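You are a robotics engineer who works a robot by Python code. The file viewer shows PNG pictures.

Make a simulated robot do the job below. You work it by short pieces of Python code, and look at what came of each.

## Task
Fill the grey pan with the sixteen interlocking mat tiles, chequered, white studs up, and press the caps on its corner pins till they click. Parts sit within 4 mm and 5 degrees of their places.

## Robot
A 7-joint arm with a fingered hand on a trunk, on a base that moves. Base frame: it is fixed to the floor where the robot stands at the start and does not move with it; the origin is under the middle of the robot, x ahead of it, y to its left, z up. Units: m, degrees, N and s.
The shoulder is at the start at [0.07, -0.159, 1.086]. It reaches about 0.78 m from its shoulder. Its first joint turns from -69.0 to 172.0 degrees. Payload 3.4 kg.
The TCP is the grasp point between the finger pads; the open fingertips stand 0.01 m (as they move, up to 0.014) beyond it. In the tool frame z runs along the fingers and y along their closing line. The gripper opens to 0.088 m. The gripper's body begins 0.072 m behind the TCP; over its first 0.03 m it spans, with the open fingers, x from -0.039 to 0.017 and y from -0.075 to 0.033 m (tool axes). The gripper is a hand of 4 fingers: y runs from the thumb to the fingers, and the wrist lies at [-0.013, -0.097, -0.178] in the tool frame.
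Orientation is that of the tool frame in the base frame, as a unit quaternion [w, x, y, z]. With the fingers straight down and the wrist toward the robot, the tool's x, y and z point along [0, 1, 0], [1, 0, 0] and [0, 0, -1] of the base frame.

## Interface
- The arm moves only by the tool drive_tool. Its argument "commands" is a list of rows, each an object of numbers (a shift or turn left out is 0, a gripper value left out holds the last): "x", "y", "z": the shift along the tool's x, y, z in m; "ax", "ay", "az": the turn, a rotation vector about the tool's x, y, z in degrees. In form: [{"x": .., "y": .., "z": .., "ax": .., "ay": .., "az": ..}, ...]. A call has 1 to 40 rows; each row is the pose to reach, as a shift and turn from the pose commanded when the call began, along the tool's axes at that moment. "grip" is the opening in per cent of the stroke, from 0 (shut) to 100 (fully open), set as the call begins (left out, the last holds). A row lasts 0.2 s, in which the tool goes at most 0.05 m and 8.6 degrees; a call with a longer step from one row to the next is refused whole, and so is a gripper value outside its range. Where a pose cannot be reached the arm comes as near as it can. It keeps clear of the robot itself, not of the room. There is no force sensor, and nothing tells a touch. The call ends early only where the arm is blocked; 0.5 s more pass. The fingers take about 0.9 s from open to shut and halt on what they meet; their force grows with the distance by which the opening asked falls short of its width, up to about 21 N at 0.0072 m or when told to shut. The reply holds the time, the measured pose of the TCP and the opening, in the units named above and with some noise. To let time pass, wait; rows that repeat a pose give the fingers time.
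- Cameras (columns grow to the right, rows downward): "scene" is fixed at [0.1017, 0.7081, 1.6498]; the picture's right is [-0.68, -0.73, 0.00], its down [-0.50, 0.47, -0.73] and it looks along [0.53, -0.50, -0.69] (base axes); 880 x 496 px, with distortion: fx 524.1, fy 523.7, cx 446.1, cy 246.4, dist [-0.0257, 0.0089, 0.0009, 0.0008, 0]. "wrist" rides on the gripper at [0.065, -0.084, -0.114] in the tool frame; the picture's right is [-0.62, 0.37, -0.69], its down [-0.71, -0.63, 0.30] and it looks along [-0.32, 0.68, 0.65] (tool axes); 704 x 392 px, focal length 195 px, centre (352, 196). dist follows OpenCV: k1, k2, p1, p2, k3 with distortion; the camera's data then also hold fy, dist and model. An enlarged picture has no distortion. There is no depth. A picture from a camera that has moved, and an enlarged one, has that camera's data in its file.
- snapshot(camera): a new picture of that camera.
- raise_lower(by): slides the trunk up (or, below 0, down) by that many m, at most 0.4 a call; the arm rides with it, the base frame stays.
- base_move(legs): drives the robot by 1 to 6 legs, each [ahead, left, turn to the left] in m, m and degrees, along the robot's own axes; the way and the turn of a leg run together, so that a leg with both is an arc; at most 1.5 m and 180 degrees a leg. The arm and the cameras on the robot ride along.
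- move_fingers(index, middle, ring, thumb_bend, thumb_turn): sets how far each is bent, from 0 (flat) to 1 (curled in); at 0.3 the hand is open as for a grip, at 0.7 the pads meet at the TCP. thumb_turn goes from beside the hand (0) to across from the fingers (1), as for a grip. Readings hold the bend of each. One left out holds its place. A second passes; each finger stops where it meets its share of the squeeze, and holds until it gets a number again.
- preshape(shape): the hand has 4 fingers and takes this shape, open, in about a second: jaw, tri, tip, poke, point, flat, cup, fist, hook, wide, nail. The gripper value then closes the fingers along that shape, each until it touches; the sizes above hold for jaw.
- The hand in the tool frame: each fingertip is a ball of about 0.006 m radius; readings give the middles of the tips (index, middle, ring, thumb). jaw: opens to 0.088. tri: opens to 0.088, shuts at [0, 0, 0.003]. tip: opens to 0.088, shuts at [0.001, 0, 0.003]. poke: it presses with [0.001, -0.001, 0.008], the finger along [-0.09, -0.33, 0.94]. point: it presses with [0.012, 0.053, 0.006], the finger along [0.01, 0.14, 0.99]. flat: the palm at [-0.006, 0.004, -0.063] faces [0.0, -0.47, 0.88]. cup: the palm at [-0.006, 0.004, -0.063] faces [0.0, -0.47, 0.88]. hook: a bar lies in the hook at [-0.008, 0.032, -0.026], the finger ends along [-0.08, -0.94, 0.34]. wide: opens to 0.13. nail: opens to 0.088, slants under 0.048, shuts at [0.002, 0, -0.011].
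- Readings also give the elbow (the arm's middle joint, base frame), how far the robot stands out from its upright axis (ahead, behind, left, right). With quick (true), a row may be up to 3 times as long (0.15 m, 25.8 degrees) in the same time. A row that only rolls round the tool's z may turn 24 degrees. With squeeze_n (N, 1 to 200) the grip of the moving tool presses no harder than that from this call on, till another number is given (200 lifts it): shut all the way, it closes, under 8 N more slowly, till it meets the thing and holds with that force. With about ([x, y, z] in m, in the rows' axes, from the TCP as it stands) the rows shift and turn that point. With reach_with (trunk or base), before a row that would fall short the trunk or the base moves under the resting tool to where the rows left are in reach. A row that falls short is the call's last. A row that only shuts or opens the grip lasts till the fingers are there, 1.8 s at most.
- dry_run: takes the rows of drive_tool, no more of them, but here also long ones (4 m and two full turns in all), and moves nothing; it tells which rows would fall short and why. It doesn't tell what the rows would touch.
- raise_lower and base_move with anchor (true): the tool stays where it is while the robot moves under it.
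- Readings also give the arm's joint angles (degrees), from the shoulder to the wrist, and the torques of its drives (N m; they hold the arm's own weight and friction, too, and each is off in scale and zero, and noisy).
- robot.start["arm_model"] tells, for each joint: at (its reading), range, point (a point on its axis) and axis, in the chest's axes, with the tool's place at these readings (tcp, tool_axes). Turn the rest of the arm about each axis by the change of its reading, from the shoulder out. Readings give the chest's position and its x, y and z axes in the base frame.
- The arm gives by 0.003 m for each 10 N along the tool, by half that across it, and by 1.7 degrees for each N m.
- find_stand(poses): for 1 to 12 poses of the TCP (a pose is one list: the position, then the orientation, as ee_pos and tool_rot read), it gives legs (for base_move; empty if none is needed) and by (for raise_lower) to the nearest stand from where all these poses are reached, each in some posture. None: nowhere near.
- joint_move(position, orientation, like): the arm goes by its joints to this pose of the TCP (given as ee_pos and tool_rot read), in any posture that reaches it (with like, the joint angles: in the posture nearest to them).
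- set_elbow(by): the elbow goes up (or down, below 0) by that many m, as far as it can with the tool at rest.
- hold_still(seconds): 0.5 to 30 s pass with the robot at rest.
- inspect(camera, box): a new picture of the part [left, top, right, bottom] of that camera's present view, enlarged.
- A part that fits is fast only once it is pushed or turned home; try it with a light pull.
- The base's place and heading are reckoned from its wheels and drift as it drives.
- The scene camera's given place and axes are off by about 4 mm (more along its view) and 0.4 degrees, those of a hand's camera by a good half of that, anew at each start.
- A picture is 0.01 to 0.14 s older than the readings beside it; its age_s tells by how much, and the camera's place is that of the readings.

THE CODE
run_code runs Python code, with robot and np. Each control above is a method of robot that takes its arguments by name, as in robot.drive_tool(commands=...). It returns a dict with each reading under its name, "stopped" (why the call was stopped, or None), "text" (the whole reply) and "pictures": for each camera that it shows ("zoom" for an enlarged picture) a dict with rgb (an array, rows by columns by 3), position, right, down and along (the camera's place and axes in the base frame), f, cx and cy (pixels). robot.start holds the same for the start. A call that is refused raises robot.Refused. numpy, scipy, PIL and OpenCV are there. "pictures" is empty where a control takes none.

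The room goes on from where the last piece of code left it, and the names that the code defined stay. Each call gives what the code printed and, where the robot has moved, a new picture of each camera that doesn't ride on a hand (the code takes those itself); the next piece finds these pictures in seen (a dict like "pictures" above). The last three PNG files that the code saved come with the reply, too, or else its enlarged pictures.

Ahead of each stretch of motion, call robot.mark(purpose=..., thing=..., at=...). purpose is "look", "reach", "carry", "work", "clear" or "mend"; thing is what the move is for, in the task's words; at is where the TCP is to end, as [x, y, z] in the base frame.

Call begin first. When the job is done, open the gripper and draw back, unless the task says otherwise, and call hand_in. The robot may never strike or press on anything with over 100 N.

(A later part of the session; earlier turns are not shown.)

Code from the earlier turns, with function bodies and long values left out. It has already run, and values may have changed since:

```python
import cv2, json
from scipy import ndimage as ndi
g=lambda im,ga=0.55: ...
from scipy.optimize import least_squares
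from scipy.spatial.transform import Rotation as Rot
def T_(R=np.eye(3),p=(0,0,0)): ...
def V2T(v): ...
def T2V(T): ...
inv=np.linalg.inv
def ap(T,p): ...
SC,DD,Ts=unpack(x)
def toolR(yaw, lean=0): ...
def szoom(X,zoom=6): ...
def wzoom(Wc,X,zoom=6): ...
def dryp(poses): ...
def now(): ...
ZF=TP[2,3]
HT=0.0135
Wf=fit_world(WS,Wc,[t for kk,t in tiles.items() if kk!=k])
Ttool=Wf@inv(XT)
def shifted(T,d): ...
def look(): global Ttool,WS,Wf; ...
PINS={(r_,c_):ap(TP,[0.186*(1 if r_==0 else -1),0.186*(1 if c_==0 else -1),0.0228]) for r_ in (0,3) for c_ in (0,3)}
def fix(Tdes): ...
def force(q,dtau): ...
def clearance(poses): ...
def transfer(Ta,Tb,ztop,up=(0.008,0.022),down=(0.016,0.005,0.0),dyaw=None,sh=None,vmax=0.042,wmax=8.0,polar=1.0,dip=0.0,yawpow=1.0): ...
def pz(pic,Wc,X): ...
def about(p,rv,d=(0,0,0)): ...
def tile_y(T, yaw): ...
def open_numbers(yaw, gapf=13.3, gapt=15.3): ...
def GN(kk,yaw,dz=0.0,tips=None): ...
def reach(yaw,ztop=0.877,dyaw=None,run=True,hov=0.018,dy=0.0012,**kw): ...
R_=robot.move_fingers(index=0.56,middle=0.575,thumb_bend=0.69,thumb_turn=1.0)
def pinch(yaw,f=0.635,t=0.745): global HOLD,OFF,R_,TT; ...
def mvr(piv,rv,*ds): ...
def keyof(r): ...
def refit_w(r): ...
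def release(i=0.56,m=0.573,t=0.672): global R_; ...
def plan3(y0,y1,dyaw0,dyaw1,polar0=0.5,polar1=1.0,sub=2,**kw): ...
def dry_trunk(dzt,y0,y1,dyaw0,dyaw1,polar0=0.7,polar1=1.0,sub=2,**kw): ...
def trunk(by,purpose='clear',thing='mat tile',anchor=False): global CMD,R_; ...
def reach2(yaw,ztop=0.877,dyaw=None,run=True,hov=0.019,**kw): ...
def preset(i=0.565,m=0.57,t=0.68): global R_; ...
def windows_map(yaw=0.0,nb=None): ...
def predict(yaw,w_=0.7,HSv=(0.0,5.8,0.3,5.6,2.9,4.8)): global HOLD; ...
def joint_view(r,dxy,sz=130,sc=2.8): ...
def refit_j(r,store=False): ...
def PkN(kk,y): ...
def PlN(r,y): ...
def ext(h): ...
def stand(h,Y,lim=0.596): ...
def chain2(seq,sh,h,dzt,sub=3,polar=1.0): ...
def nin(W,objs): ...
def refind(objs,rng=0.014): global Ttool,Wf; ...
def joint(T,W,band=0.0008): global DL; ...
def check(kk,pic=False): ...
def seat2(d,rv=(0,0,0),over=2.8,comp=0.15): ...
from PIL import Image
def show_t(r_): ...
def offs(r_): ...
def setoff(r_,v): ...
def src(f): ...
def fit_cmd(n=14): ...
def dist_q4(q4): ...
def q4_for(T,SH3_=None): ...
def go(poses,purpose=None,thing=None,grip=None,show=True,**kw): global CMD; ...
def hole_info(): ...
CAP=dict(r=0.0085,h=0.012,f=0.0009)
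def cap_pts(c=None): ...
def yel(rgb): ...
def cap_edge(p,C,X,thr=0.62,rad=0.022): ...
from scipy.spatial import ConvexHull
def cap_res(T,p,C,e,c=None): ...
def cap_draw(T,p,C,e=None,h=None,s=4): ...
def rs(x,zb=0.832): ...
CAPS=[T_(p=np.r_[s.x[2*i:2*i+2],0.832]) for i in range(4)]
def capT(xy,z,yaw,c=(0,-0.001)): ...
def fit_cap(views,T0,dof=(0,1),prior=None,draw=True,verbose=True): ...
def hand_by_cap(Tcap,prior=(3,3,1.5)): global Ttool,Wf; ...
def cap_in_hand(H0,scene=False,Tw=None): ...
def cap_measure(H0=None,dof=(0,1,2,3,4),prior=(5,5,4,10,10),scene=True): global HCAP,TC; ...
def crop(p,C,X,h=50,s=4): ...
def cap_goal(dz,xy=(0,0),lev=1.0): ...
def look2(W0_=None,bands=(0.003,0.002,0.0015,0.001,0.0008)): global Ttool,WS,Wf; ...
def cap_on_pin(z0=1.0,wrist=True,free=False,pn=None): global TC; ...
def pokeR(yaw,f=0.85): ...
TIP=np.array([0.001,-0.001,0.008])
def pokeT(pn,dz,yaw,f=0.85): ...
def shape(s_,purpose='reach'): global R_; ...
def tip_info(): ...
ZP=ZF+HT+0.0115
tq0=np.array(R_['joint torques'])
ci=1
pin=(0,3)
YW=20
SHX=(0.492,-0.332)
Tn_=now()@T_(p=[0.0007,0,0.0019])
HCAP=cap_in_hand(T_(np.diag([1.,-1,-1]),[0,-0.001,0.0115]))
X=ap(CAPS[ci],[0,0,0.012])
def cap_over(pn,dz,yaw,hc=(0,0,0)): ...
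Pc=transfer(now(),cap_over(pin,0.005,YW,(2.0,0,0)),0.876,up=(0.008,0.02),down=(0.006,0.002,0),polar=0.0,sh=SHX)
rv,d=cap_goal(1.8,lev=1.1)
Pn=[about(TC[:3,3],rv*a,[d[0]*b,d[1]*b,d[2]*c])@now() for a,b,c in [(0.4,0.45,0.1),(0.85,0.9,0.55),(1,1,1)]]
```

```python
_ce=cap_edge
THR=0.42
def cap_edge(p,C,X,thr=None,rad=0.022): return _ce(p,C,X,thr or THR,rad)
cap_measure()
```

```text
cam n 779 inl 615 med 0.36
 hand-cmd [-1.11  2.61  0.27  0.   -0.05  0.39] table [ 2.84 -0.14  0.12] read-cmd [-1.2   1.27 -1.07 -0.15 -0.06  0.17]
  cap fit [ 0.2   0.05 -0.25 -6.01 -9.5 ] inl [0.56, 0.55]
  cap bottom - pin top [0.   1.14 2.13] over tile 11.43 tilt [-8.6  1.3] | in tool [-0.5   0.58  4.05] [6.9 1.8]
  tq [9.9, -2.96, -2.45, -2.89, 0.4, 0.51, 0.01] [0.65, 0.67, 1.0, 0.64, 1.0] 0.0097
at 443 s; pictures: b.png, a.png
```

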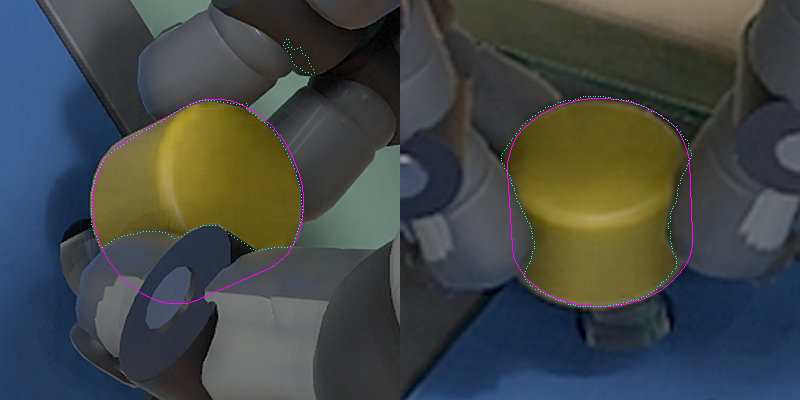

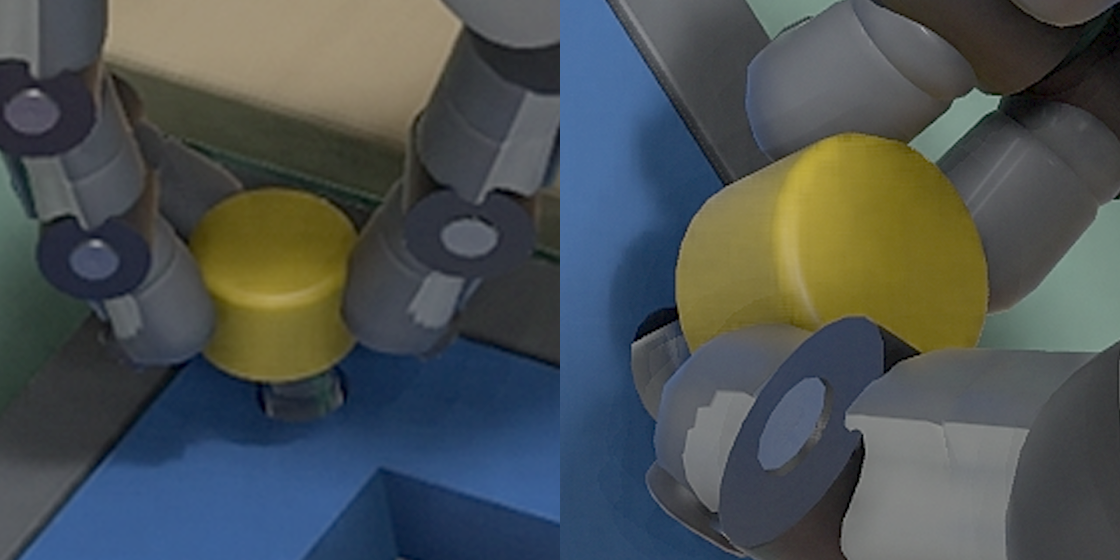

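```python
def rim_pts(T,p,C,band=1.6):
    a=np.linspace(0,2*np.pi,90,endpoint=False); loc=np.c_[np.cos(a),np.sin(a),0*a]
    P3=ap(T,loc*(CAP['r']-0.0003)+[0,0,CAP['h']-0.0003]); nr=loc@T[:3,:3].T
    vd=C[:3,3]-P3; vd/=np.linalg.norm(vd,axis=1)[:,None]; front=(nr*vd).sum(1)>0.3
    u=pz(p,C,P3); tn=np.roll(u,-1,0)-np.roll(u,1,0); tn/=np.linalg.norm(tn,axis=1)[:,None]; n_=np.c_[tn[:,1],-tn[:,0]]
    ppm=p['f']/ap(inv(C),T[:3,3])[2]*1e-3; f=p['rgb'].astype(np.float32); lum=f[...,0]+f[...,1]+f[...,2]
    hp=cv2.GaussianBlur(lum,(0,0),max(0.6,0.18*ppm))-cv2.GaussianBlur(lum,(0,0),0.6*ppm); y=cv2.erode((yel(p['rgb'])>0.33).astype(np.uint8),np.ones((int(ppm*1.2)|1,)*2,np.uint8))
    s_=np.linspace(-band,band,41)*ppm; out=[]
    for i in np.where(front)[0]:
        q_=u[i]+s_[:,None]*n_[i]; v=ndi.map_coordinates(hp,[q_[:,1],q_[:,0]],order=1); ok=ndi.map_coordinates(y,[q_[:,1],q_[:,0]],order=0)>0
        v=np.where(ok,v,-99); j=v.argmax()
        if v[j]>2.0 and 1<j<39 and ok[j-2:j+3].all(): out.append(q_[j])
    return np.array(out).reshape(-1,2)
def rim_res(T,p,C,e):
    a=np.linspace(0,2*np.pi,72,endpoint=False); u=pz(p,C,ap(T,np.c_[np.cos(a),np.sin(a),0*a]*(CAP['r']-0.0003)+[0,0,CAP['h']-0.0003])); eq=ConvexHull(u).equations
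    return (e@eq[:,:2].T+eq[:,2]).max(1)*ap(inv(C),T[:3,3])[2]/p['f']*1000
def fit_cap2(views,T0,prior=(5,5,4,12,12),draw=True):
    X=ap(T0,[0,0,0.006]); O=[(p,C,cap_edge(p,C,X)) for p,C in views]; O=[o for o in O if len(o[2])>25]
    def mk(x): return T_(Rot.from_rotvec(np.radians(np.r_[x[3:5],0])).as_matrix()@T0[:3,:3],X+x[:3]*1e-3)@T_(p=[0,0,-0.006])
    rob=lambda r_,sc:np.sign(r_)*sc*np.sqrt(np.log1p((r_/sc)**2))
    def rs(x,sc,RM):
        T=mk(x); out=[]
        for (p,C,e),rm in zip(O,RM):
            r_=cap_res(T,p,C,e); out.append(np.where(r_<0,rob(r_,sc),rob(r_,2*sc))*np.sqrt(60/len(e)))
            if len(rm)>4: out.append(rob(rim_res(T,p,C,rm),2*sc)*np.sqrt(20/max(len(rm),15)))
        return np.concatenate(out+[x/np.array(prior,float)*0.3])
    x=np.zeros(5); RM=[[]]*len(O)
    for sc,b in ((2.0,0),(0.6,0),(0.4,2.2),(0.2,1.2),(0.15,0.9)):
        if b: RM=[rim_pts(mk(x),p,C,b) for p,C,e in O]
        x=least_squares(rs,x,args=(sc,RM)).x
    T=mk(x); print('  cap fit',x.round(2),'inl',[round(float((np.abs(cap_res(T,p,C,e))<0.3).mean()),2) for p,C,e in O],'rim',[(len(rm),round(float(np.median(rim_res(T,p,C,rm))),2)) if len(rm) else 0 for (p,C,e),rm in zip(O,RM)])
    if draw: Image.fromarray(np.hstack([cap_draw(T,p,C,np.vstack([e,rm])) for (p,C,e),rm in zip(O,RM)])).save('b.png')
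    return T
def cap_measure(H0=None,fresh=True):
    global HCAP,TC
    if fresh: look()
    T0=Ttool@(HCAP if H0 is None else H0); X=ap(T0,[0,0,0.006])
    pw_=wzoom(Wf,X,6); ps_=szoom(X,6)
    TC=fit_cap2([(pw_,Wf),(ps_,SC)],T0); HCAP=inv(Ttool)@TC
    for v in [(pw_,Wf),(ps_,SC)]:
        T=fit_cap2([v],TC,prior=(1,1,1,30,30),draw=False); print('   single tilt',np.degrees(T[:2,2]).round(1))
    print('  cap bottom - pin top',((TC[:3,3]-PINS[pin])*1000).round(2),'over tile',round((TC[2,3]-ZF-HT)*1000,2),'tilt',np.degrees(TC[:2,2]).round(1),'| in tool',(ap(HCAP,[0,0,0.006])*1000).round(2),np.degrees(HCAP[:2,2]).round(1))
    print('  tq',R_['joint torques'],R_['bend'],R_['grip_width'],'tips over tile',((ap(Ttool,np.array(R_['fingertips'])[[0,1,3]])[:,2]-ZF-HT)*1000).round(1))
    Image.fromarray(np.hstack([g(crop(ps_,SC,X,h=80,s=3.5),0.7),g(crop(pw_,Wf,X,h=140,s=2),0.6)])).save('a.png')
cap_measure(fresh=False)
```

```text
cap fit [-0.53  0.6   0.95  3.22  0.89] inl [0.19, 0.6] rim [(18, 0.1), (31, -0.21)]
  cap fit [-0.23 -0.48  0.61 -2.09 19.82] inl [0.33] rim [(8, -0.06)]
   single tilt [12.   0.1]
  cap fit [0.05 0.12 0.15 0.53 0.82] inl [0.6] rim [(32, -0.04)]
   single tilt [-6.9 -2.5]
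  cap bottom - pin top [-0.62  2.07  3.07] over tile 12.37 tilt [-7.7 -1.9] | in tool [0.29 0.44 3.1 ] [3.6 1.6]
  tq [9.9, -2.96, -2.45, -2.89, 0.4, 0.51, 0.01] [0.65, 0.67, 1.0, 0.64, 1.0] 0.0097 tips over tile [19.  19.1 16.1]
at 443 s; pictures: b.png, a.png
```

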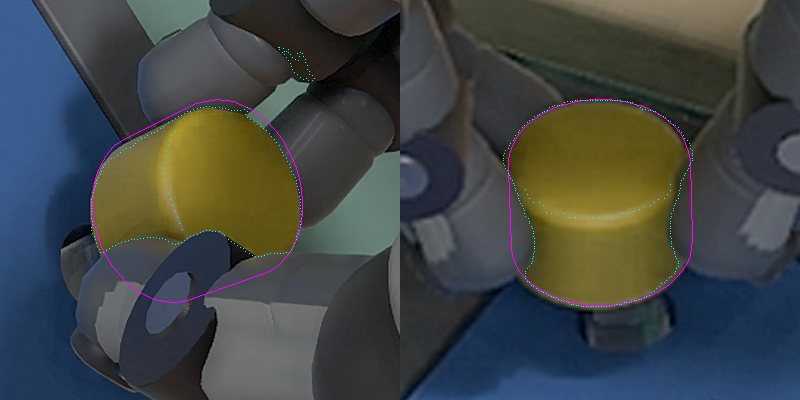

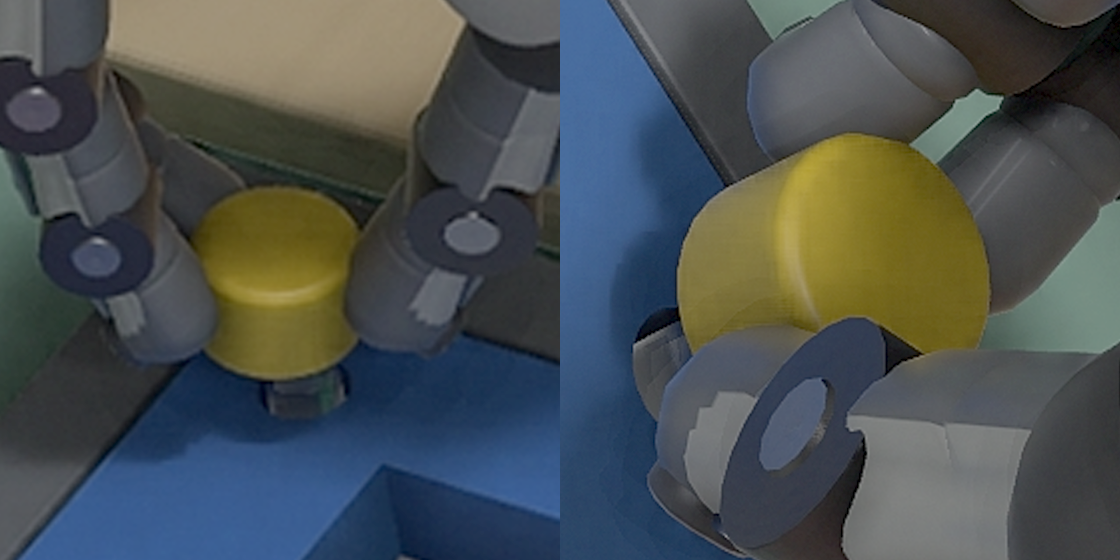

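```python
def cap_edge(p,C,X,thr=None,rad=0.022):
    y=yel(p['rgb']); u=pz(p,C,np.array([X]))[0]; ppm=p['f']/ap(inv(C),X)[2]*1e-3; up_=3
    H_,W_=y.shape; yy,xx=np.mgrid[:H_,:W_]; y=np.where(np.hypot(xx-u[0],yy-u[1])<rad*1e3*ppm,y,0).astype(np.float32)
    y3=cv2.resize(y,None,fx=up_,fy=up_,interpolation=cv2.INTER_LINEAR)
    m=(y3>(thr or THR)).astype(np.uint8); ks=int(ppm*up_*1.5)|1
    m=cv2.morphologyEx(m,cv2.MORPH_OPEN,cv2.getStructuringElement(cv2.MORPH_ELLIPSE,(ks,ks)))
    n,lab,st,cen=cv2.connectedComponentsWithStats(m)
    if n<2: return np.zeros((0,2))
    i=max(range(1,n),key=lambda i:((lab==i)&(y3>0.68)).sum())
    cs,_=cv2.findContours((lab==i).astype(np.uint8),cv2.RETR_EXTERNAL,cv2.CHAIN_APPROX_NONE)
    e=(max(cs,key=len)[:,0,:].astype(float)+0.5)/up_-0.5
    e=e[(e[:,0]>2)&(e[:,1]>2)&(e[:,0]<W_-3)&(e[:,1]<H_-3)]
    return e[::max(1,len(e)//200)]
cap_measure(fresh=False)
```

```text
cap fit [ 0.23 -0.6  -0.66 -2.2   1.96] inl [0.66, 0.46] rim [(18, 0.09), (31, -0.29)]
  cap fit [-0.03 -0.04 -0.21 -0.93  0.81] inl [0.67] rim [(17, -0.04)]
   single tilt [-4.9  1.2]
  cap fit [ 0.27  0.19  0.26  1.42 -1.05] inl [0.62] rim [(32, -0.02)]
   single tilt [-6.8 -1.2]
  cap bottom - pin top [-0.6   1.25  2.38] over tile 11.68 tilt [-5.7  0.3] | in tool [-0.38  0.34  3.72] [5.  4.2]
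  tq [9.9, -2.96, -2.45, -2.89, 0.4, 0.51, 0.01] [0.65, 0.67, 1.0, 0.64, 1.0] 0.0097 tips over tile [19.  19.1 16.1]
at 443 s; pictures: b.png, a.png
```

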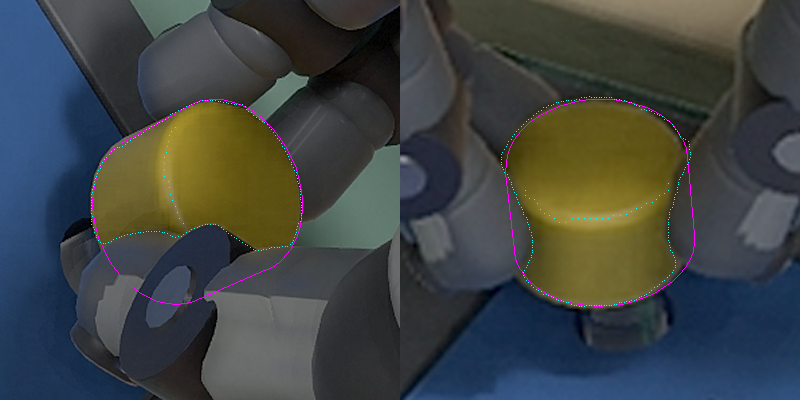

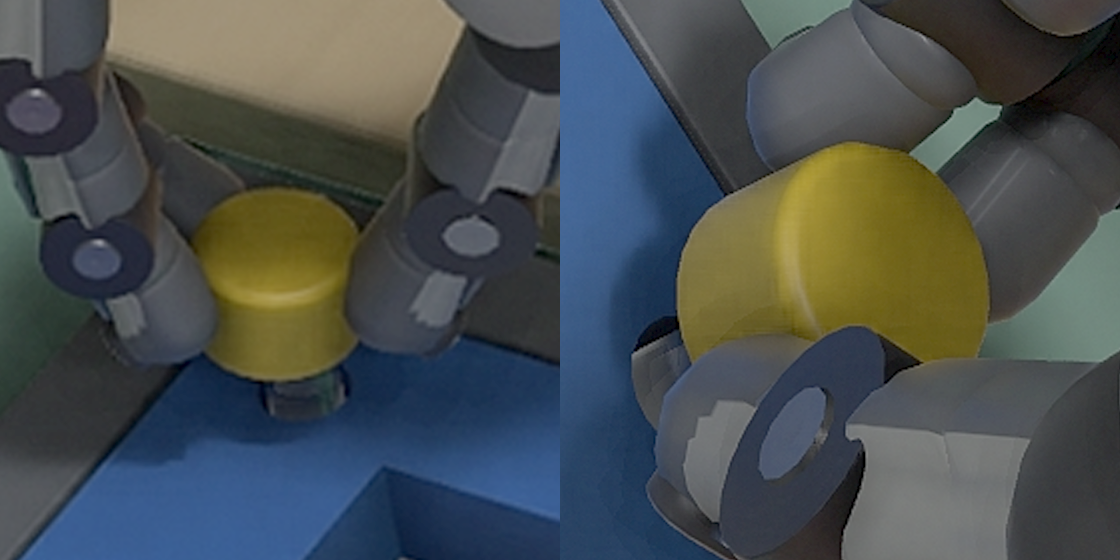

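```python
rv,d=cap_goal(0); print(rv.round(1),d.round(1))
Pn=[about(TC[:3,3],rv*a,[d[0]*b,d[1]*b,z])@now() for a,b,z in [(0.6,0.8,-0.4),(0.95,1,-1.8),(1,1,-5),(1,1,-9.0)]]
go(Pn,'carry','cap'); cap_measure()
```

```text
[ 0.3  5.8 -0. ] [ 0.6 -1.2 -2.4]
t 443.7 ee-cmd [ 0.7  0.2 -0.5] [ 0.19 -0.02  0.06] w 0.0092 q [110.4, 33.0, -24.9, 85.6, -14.5, 19.2, 35.9]
 cam n 751 inl 607 med 0.39
 hand-cmd [-0.76  3.01  0.89  0.25  0.03  0.24] table [ 3.12  0.39 -0.73] read-cmd [-0.4   2.02 -0.08  0.02 -0.08  0.12]
  cap fit [-0.44 -0.15  0.46 -1.33 -0.36] inl [0.41, 0.63] rim [(17, 0.05), (31, -0.16)]
  cap fit [-0.01 -0.19 -0.4  -1.32  1.52] inl [0.58] rim [(17, -0.02)]
   single tilt [1.4 2.7]
  cap fit [ 0.16  0.1   0.12  0.38 -0.04] inl [0.65] rim [(32, -0.05)]
   single tilt [-0.2  1. ]
  cap bottom - pin top [-0.16  0.23 -6.71] over tile 2.59 tilt [-0.1  1.3] | in tool [-0.34 -0.09  3.23] [6.4 4.3]
  tq [10.04, -2.75, -1.68, -4.1, 0.44, 0.93, 0.06] [0.65, 0.66, 1.0, 0.64, 1.0] 0.0092 tips over tile [8.9 8.3 7.9]
at 444 s; pictures: scene, b.png, a.png
```

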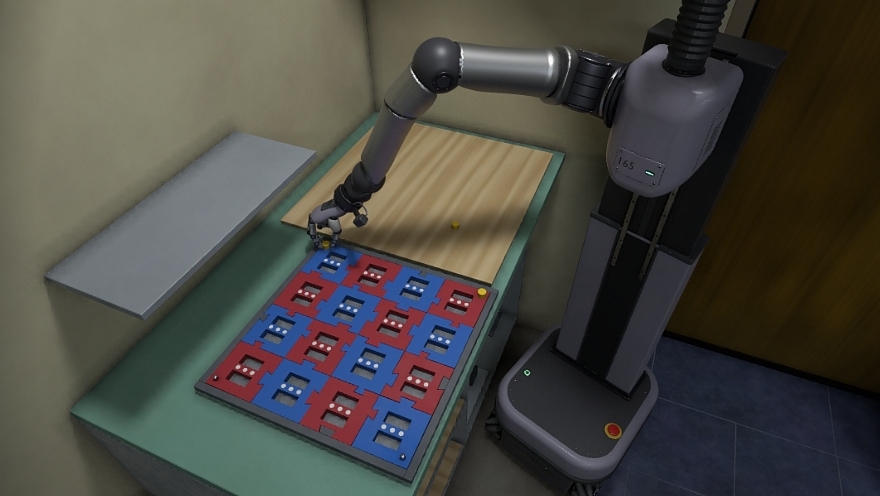

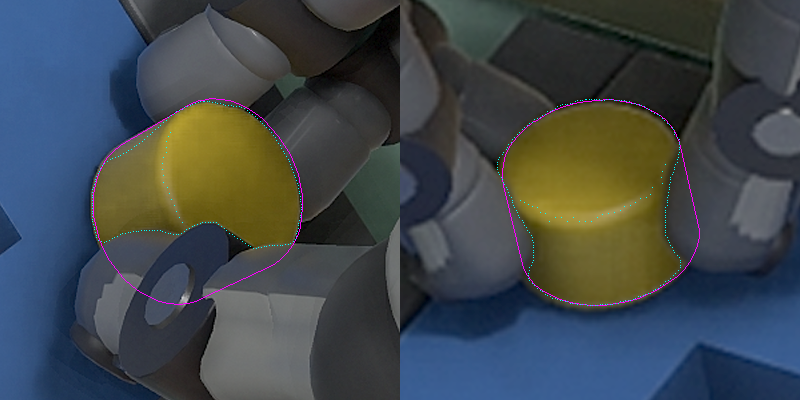

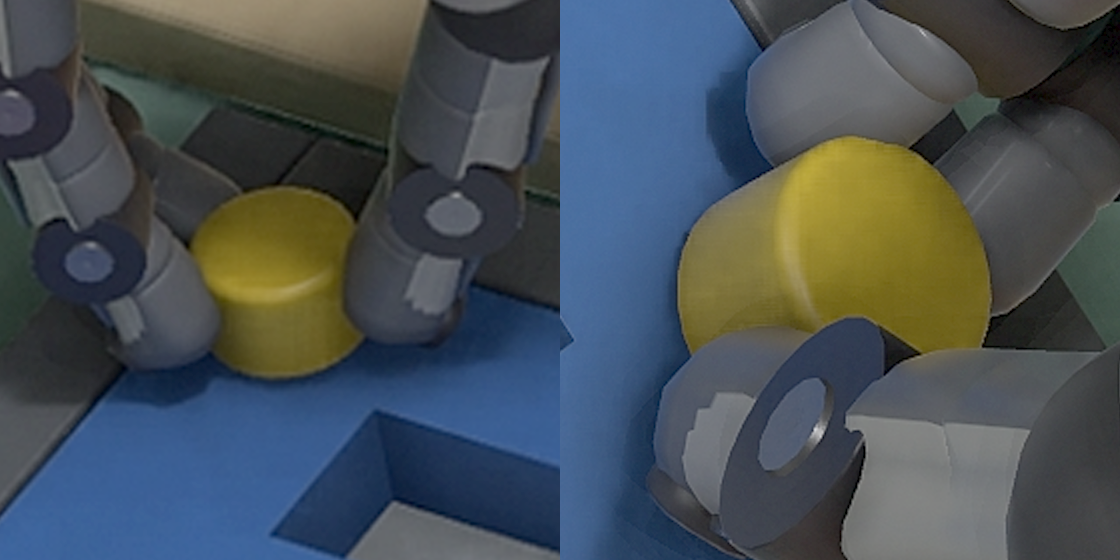

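```python
def to_poke(yaw):
    T0_=now(); Tp_=fix(pokeT(pin,0.013,yaw))
    Ta_=shifted(T0_,[0,0,0.014]); v=T2V(inv(Ta_)@Tp_)
    Pn=[T0_,shifted(T0_,[0,0,0.003]),shifted(T0_,[0,0,0.010])]+[Ta_@V2T(v*s_) for s_ in (0.35,0.8,1)]
    d=dryp(Pn); print(d,[int(q4_for(p)) for p in Pn],round(clearance(Pn),3)); assert d.startswith('every')
    go(Pn,'reach','cap',grip=36,squeeze_n=200)
    shape('poke'); look2(); tip_info(); cap_on_pin(z0=1.4)
to_poke(YW)
```

```text
every row is in reach [84, 84, 85, 89, 92, 93] 0.06
t 446.6 ee-cmd [-1.3  1.5  0.3] [-0.15 -0.14  0.16] w 0.0297 q [106.4, 23.1, -30.8, 94.1, -1.1, 37.6, 35.4]
poke [0.7, 0.91, 0.93, 1.0, 0.94] 0.0001 [[1.7, 1.2, 3.3], [-8.7, -3.4, -37.6], [-21.2, -6.5, -42.6], [8.6, 1.4, -31.4]]
 cam n 821 inl 676 med 0.33
 hand-cmd table [ 3.3   0.31 -0.91] [-0.2  -0.11  0.32]
  tips - cap top [[0.7, 0.5, 18.0], [-9.9, -17.6, 54.9], [-9.5, -31.1, 57.8], [-10.0, 1.1, 51.7]] TIP [ 0.1 -0.1 12.8] [0.7, 0.91, 0.93, 1.0, 0.94]
  single view gap 1.83
  single view gap 2.38
  cap fit [-0.02 -0.01  0.63] inl [0.92, 0.54]
  cap-pin [-0.02 -0.01] over tile 2.03 tilt [0. 0.]
at 448 s; pictures: scene, b.png, a.png
```

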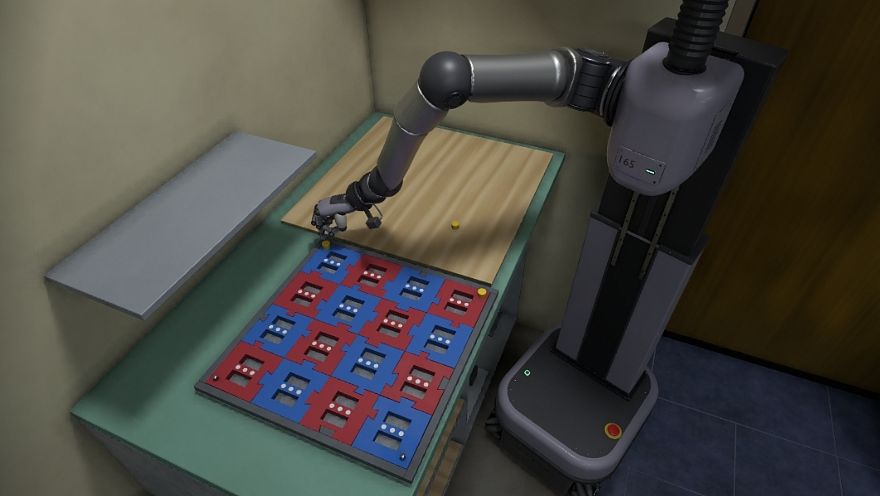

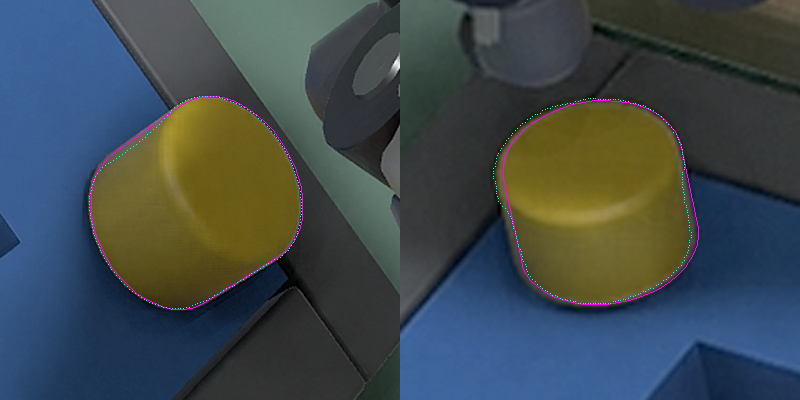

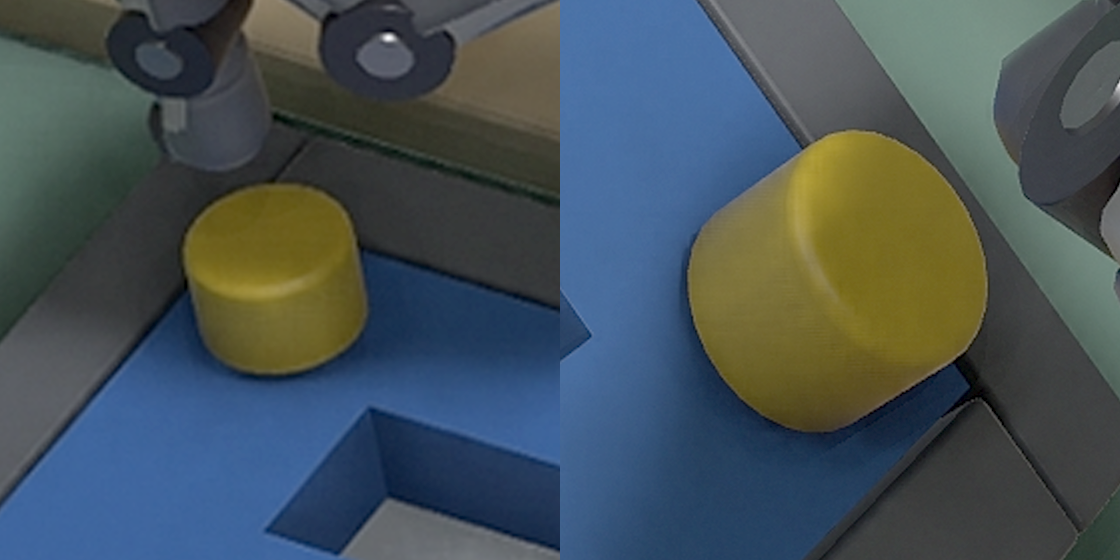

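```python
def press(yaw,over=8.5):
    global tq0
    tq0=np.array(R_['joint torques'])
    top=np.r_[PINS[pin][:2],ZF+HT+0.012]; d=(top-ap(Ttool,TIP+[0.0005,0.0003,0]))*1000; fw=toolR(yaw)[:,1]
    rows=[np.r_[d[:2]*0.8,d[2]*0.35],np.r_[d[:2],d[2]+3.0],np.r_[d[:2],d[2]-1.0]+fw*0.2,np.r_[d[:2],d[2]-over*0.6]+fw*0.8,np.r_[d[:2],d[2]-over]+fw*1.2]
    go([shifted(now(),r_*1e-3) for r_ in rows],'work','cap')
    look2(); tip_info(); cap_on_pin(z0=0.3)
    print(R_['joint torques'],force(R_['joint angles'],np.array(R_['joint torques'])-tq0))
press(YW)
```

```text
t 449.5 ee-cmd [ 1.   2.5 -7.6] [-0.95  0.09  0.11] w 0.0001 q [102.8, 23.5, -29.2, 91.3, 0.5, 38.4, 35.2]
 cam n 780 inl 623 med 0.35
 hand-cmd table [1.89 0.54 7.34] [-0.85  0.09  0.3 ]
  tips - cap top [[-1.0, 0.8, 4.6], [-11.0, -17.6, 43.7], [-11.2, -30.9, 48.0], [-13.1, -4.4, 39.5]] TIP [-0.3  0.1 -0.4] [0.71, 0.93, 0.95, 1.0, 1.0]
  single view gap 1.13
  single view gap 1.21
  cap fit [0.36 0.04 0.64] inl [0.54, 0.4]
  cap-pin [0.36 0.04] over tile 0.94 tilt [0. 0.]
[4.43, -0.67, 0.49, 0.5, -0.49, -1.08, -0.13] (array([  0.1,   2.7, -16.8]), array([-0.58,  0.74,  0.46,  0.2 , -0.03,  0.23,  0.01]))
at 450 s; pictures: scene, b.png, a.png
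```

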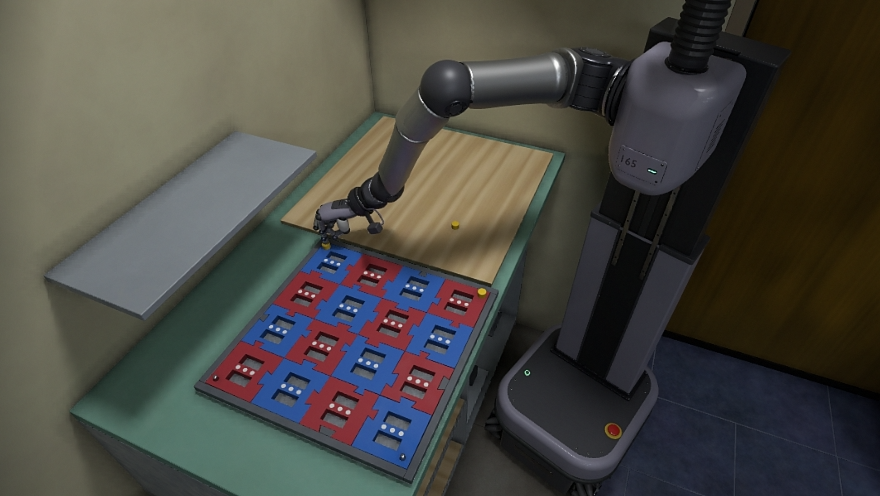

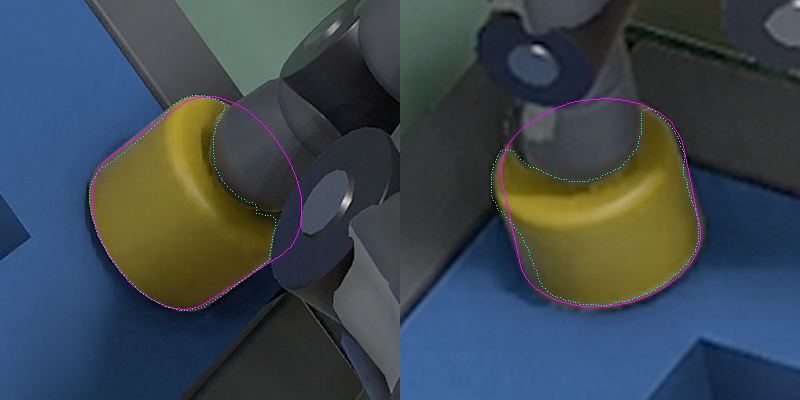

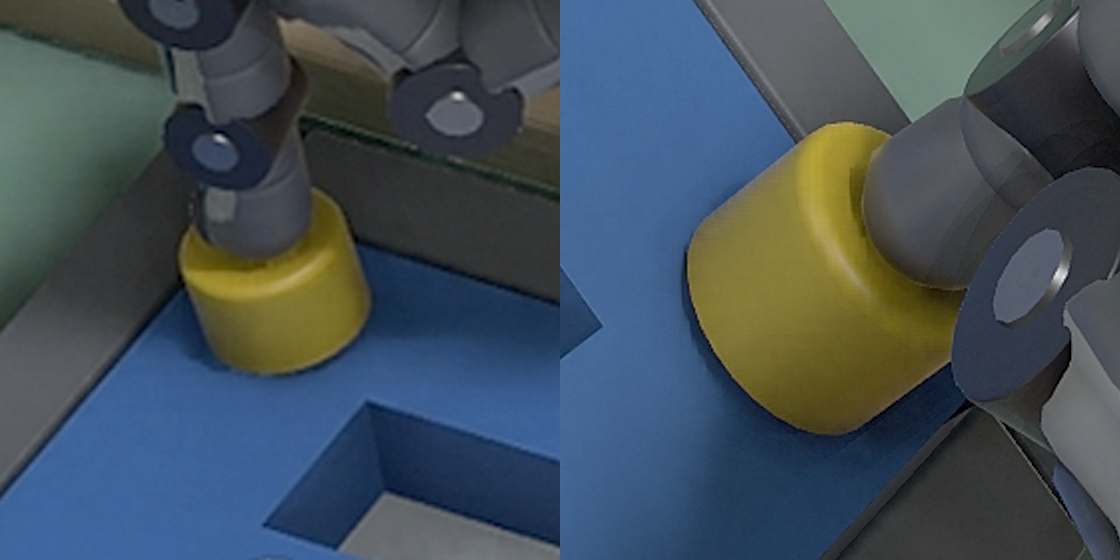

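```python
def cap_free(z0=1.0,pn=None,wrist=True):
    global TC
    pn=pn or pin
    T0=T_(p=np.r_[PINS[pn][:2],ZF+HT+z0*1e-3]); X=ap(T0,[0,0,0.006]); ps_=szoom(X,6); V_=[(ps_,SC)]
    if wrist: pw_=wzoom(Wf,X,6); V_=[(pw_,Wf)]+V_
    TC=fit_cap2(V_,T0,prior=(1.5,1.5,4,15,15))
    print('  cap-pin',((TC[:2,3]-PINS[pn][:2])*1000).round(2),'over tile',round((TC[2,3]-ZF-HT)*1000,2),'tilt',np.degrees(TC[:2,2]).round(1))
    X=X+[0,0,0.005]
    Image.fromarray(np.hstack([g(crop(ps_,SC,X,h=60,s=6),0.55)]+([g(crop(pw_,Wf,X,h=120,s=3),0.55)] if wrist else []))).save('a.png')
cap_free()
```

```text
cap fit [ 0.75  0.05 -0.52 -2.23  5.21] inl [0.64, 0.33] rim [(32, 0.15), (29, -0.24)]
  cap-pin [ 0.21 -0.18] over tile 0.5 tilt [5.2 2.2]
at 450 s; pictures: b.png, a.png
```

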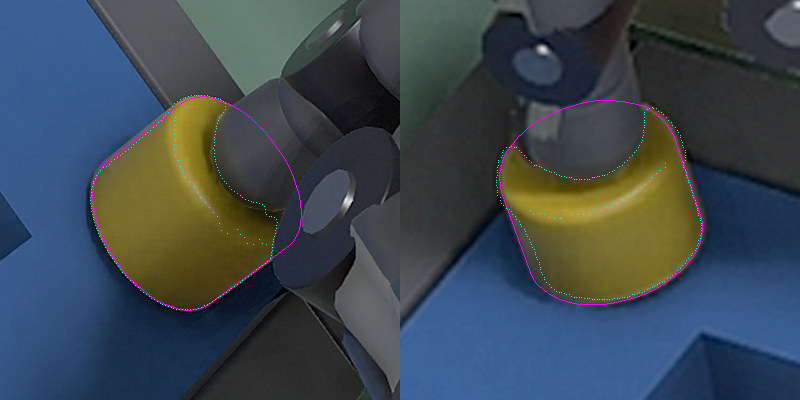

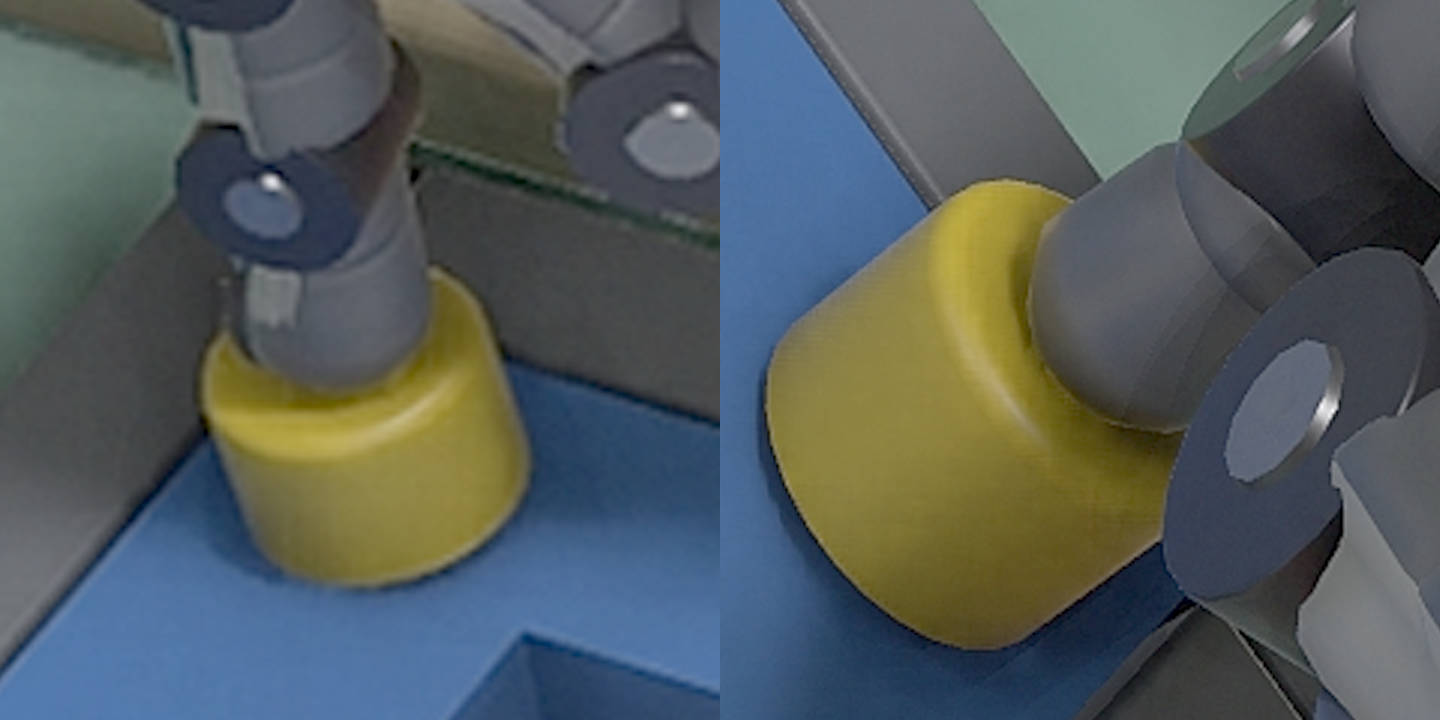

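```python
fw=toolR(YW)[:,1]
go([shifted(now(),(fw*a+[0,0,z])*1e-3) for a,z in [(-1.2,6.5),(-4.6,8.5),(-5.0,6.0),(-4.6,2.0),(-4.2,-0.8)]],'mend','cap')
look2(); tip_info(); cap_free(z0=0.3)
print(R_['joint torques'],force(R_['joint angles'],np.array(R_['joint torques'])-tq0))
```

```text
t 451.1 ee-cmd [ 2.2  3.9 -8. ] [-1.17  0.16  0.26] w 0.0001 q [102.9, 23.3, -29.1, 91.9, 1.0, 39.0, 35.0]
 cam n 791 inl 645 med 0.34
 hand-cmd table [3.29 1.81 7.93] [-1.03  0.11  0.37]
  tips - cap top [[-2.5, 1.7, 5.2], [-13.7, -17.8, 43.4], [-13.9, -31.1, 47.7], [-15.8, -4.6, 39.3]] TIP [-2.8 -0.  -0.6] [0.7, 0.93, 0.95, 1.0, 1.0]
  cap fit [-0.31 -0.06 -0.26 -1.1   0.42] inl [0.62, 0.17] rim [(31, 0.04), (32, -0.18)]
  cap-pin [-0.35 -0.17] over tile 0.04 tilt [0.4 1.1]
[3.81, -0.82, 0.95, 1.11, -0.9, -1.37, -0.13] (array([ -0.6,   5. , -17.5]), array([-0.56,  0.89, -0.  ,  0.13, -0.18,  0.23,  0.02]))
at 451 s; pictures: scene, b.png, a.png
```

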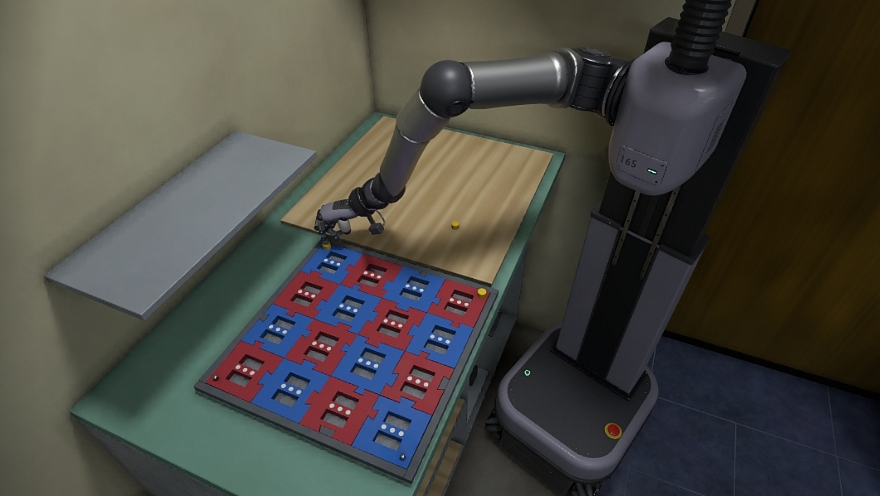

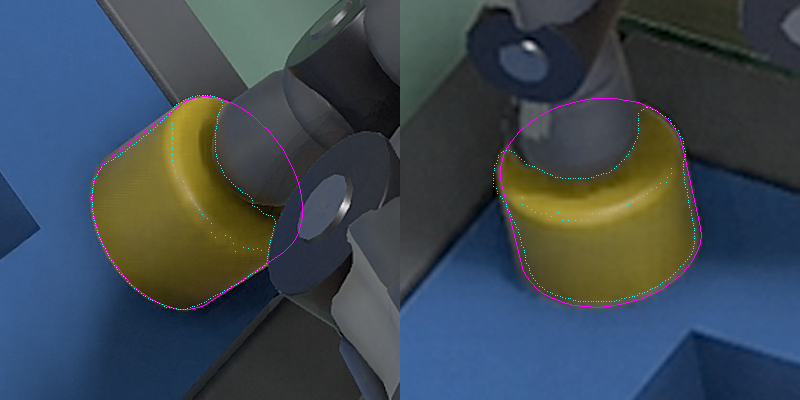

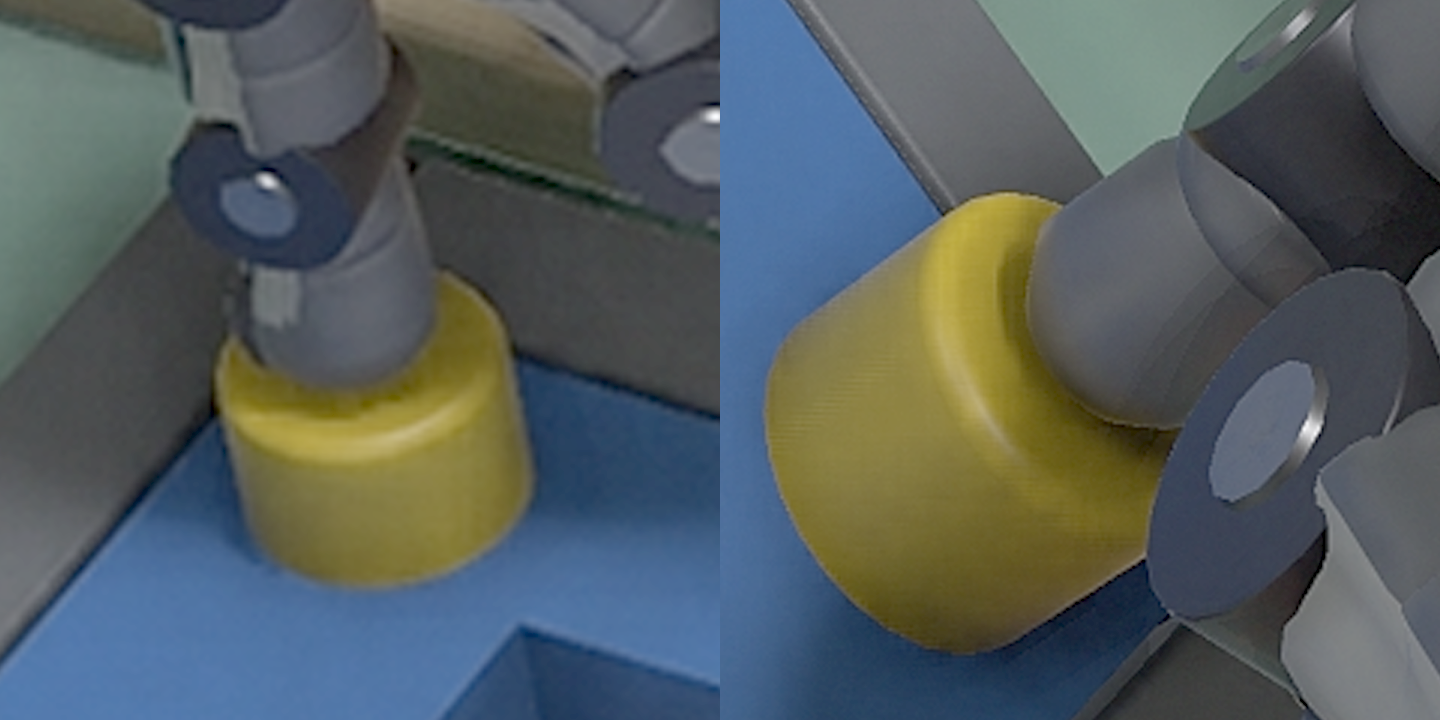

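```python
def to_tri(yaw,hc):
    Tb_=shifted(capT(PINS[pin][:2],ZP+0.017,yaw,(0,-0.0005)),-np.array(hc)*1e-3); fw=toolR(yaw)[:,1]
    Ta_=shifted(now(),-fw*0.001+[0,0,0.013]); v=T2V(inv(Ta_)@Tb_)
    Pn=[shifted(now(),-fw*0.001+[0,0,0.008])]+[shifted(Ta_@V2T(v*s_),[0,0,z]) for s_,z in ((0.1,0.002),(0.45,0.003),(0.82,0.001),(1,0))]
    d=dryp(Pn); print(d,[int(q4_for(p)) for p in Pn],round(clearance(Pn),3)); assert d.startswith('every')
    go(Pn,'reach','cap'); shape('tri'); look2(); cap_free(z0=0.2); tip_info()
to_tri(YW,(3.2,0.3,-0.8))
```

```text
every row is in reach [90, 90, 88, 83, 81] 0.046
t 452.8 ee-cmd [-0.4  0.2  1.2] [0.05 0.11 0.28] w 0.0001 q [112.7, 30.7, -26.4, 84.3, -14.3, 9.8, 34.1]
tri [0.35, 0.34, 0.95, 0.21, 0.99] 0.083 [[5.0, 43.0, 4.1], [-7.0, 46.2, 4.3], [-20.3, -6.0, -46.2], [-0.7, -47.0, 0.9]]
 cam n 735 inl 597 med 0.38
 hand-cmd table [ 2.3  -0.   -1.75] [0.   0.13 0.4 ]
  cap fit [-0.3  -0.07  0.7  -2.21  0.72] inl [0.84, 0.59] rim [(28, 0.04), (31, 0.03)]
  cap-pin [-0.38 -0.3 ] over tile 0.91 tilt [0.7 2.2]
  tips - cap top [[38.4, 19.0, 11.5], [45.4, 8.8, 11.2], [0.8, -21.4, 61.7], [-44.5, -16.6, 14.7]] TIP [-1.7  0.5  7.6] [0.35, 0.34, 0.95, 0.21, 0.99]
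at 454 s; pictures: scene, b.png, a.png
```

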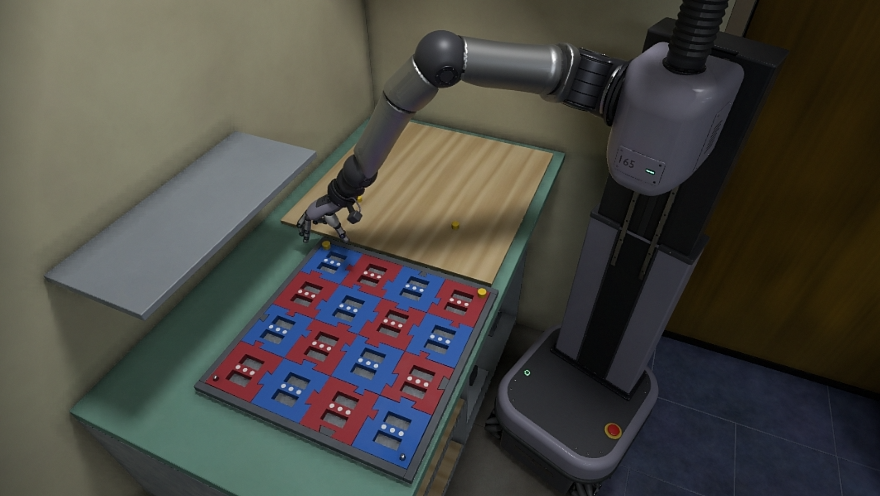

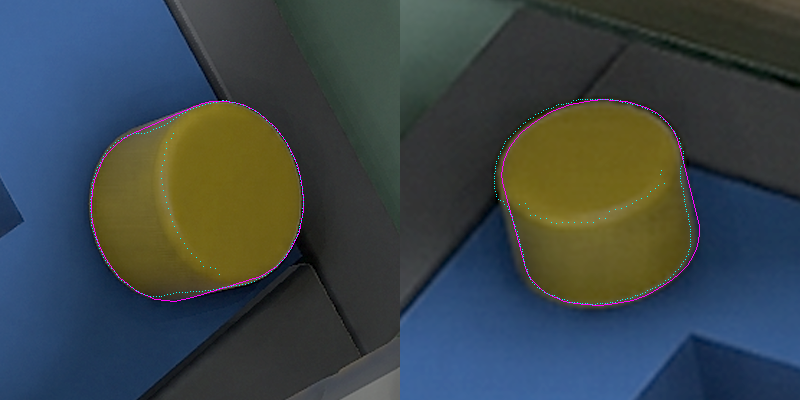

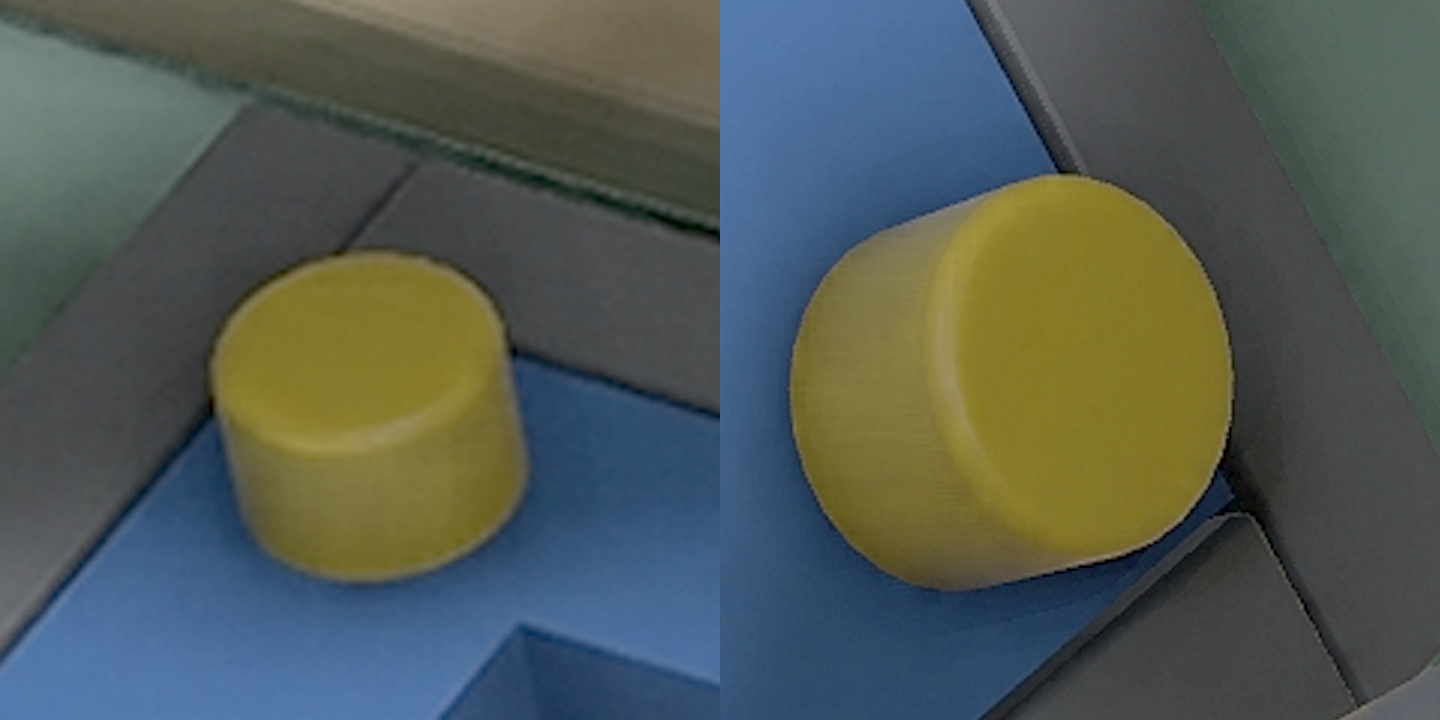

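```python
def pull_test(yaw,dz=-0.0005):
    global tq0
    Tf=shifted(fix(capT(PINS[pin][:2],ZP,yaw,(0,-0.0005))),[0,0,dz])
    go([shifted(Tf,[0,0,z]) for z in (0.013,0.007,0.002,0)],'reach','cap',grip=32,show=False)
    go([now()],'work','cap',grip=8,squeeze_n=5)
    look2(); tip_info(); tq0=np.array(R_['joint torques']); cap_on_pin(z0=0.2)
    X=np.r_[PINS[pin][:2],0.845]; a_=crop(szoom(X,6),SC,X,h=60,s=5)
    go([shifted(now(),[0,0,z]) for z in (0.002,0.0037)],'work','cap')
    look2(); tip_info(); cap_on_pin(z0=0.2)
    print(R_['joint torques'],force(R_['joint angles'],np.array(R_['joint torques'])-tq0))
    Image.fromarray(g(np.hstack([a_,crop(szoom(X,6),SC,X,h=60,s=5)]),0.6)).save('c.png')
pull_test(YW)
```

```text
t 456.4 ee-cmd [-0.   0.   0.3] [-0.36  0.16  0.27] w 0.0126 q [109.2, 31.1, -24.9, 82.2, -13.8, 10.9, 34.2]
 cam n 657 inl 499 med 0.42
 hand-cmd table [ 1.71  0.1  -1.32] [-0.12  0.26  0.39]
  tips - cap top [[8.3, 10.5, -3.2], [11.7, -3.1, -3.7], [1.2, -22.1, 49.6], [-14.4, -4.5, -2.9]] TIP [-1.4  0.9 -8.6] [0.65, 0.66, 0.98, 0.63, 1.0]
  single view gap 0.33
  single view gap 1.07
  cap fit [-0.32  0.12  0.84] inl [0.5, 0.57]
  cap-pin [-0.32  0.12] over tile 1.04 tilt [0. 0.]
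t 457.4 ee-cmd [-0.1  0.7  1.7] [-0.25  0.12  0.27] w 0.0109 q [109.6, 31.3, -24.9, 82.1, -14.0, 10.4, 34.0]
 cam n 664 inl 509 med 0.41
 hand-cmd table [ 2.45  0.39 -2.66] [-0.01  0.2   0.37]
  tips - cap top [[7.4, 10.7, -1.2], [12.4, -2.8, -1.3], [4.4, -20.3, 55.4], [-12.5, -4.7, -0.9]] TIP [-0.6  1.1 -6.2] [0.67, 0.66, 1.0, 0.64, 1.0]
  single view gap 0.34
  single view gap 1.02
  cap fit [-0.33  0.13  0.85] inl [0.47, 0.57]
  cap-pin [-0.33  0.13] over tile 1.05 tilt [0. 0.]
[12.39, -3.26, -2.43, -5.29, 0.38, 1.15, 0.06] (array([-0.4, -3.4,  1.2]), array([-0.03, -0.06,  0.06, -0.15, -0.01, -0.05, -0.03]))
at 457 s; pictures: scene, b.png, a.png, c.png
```

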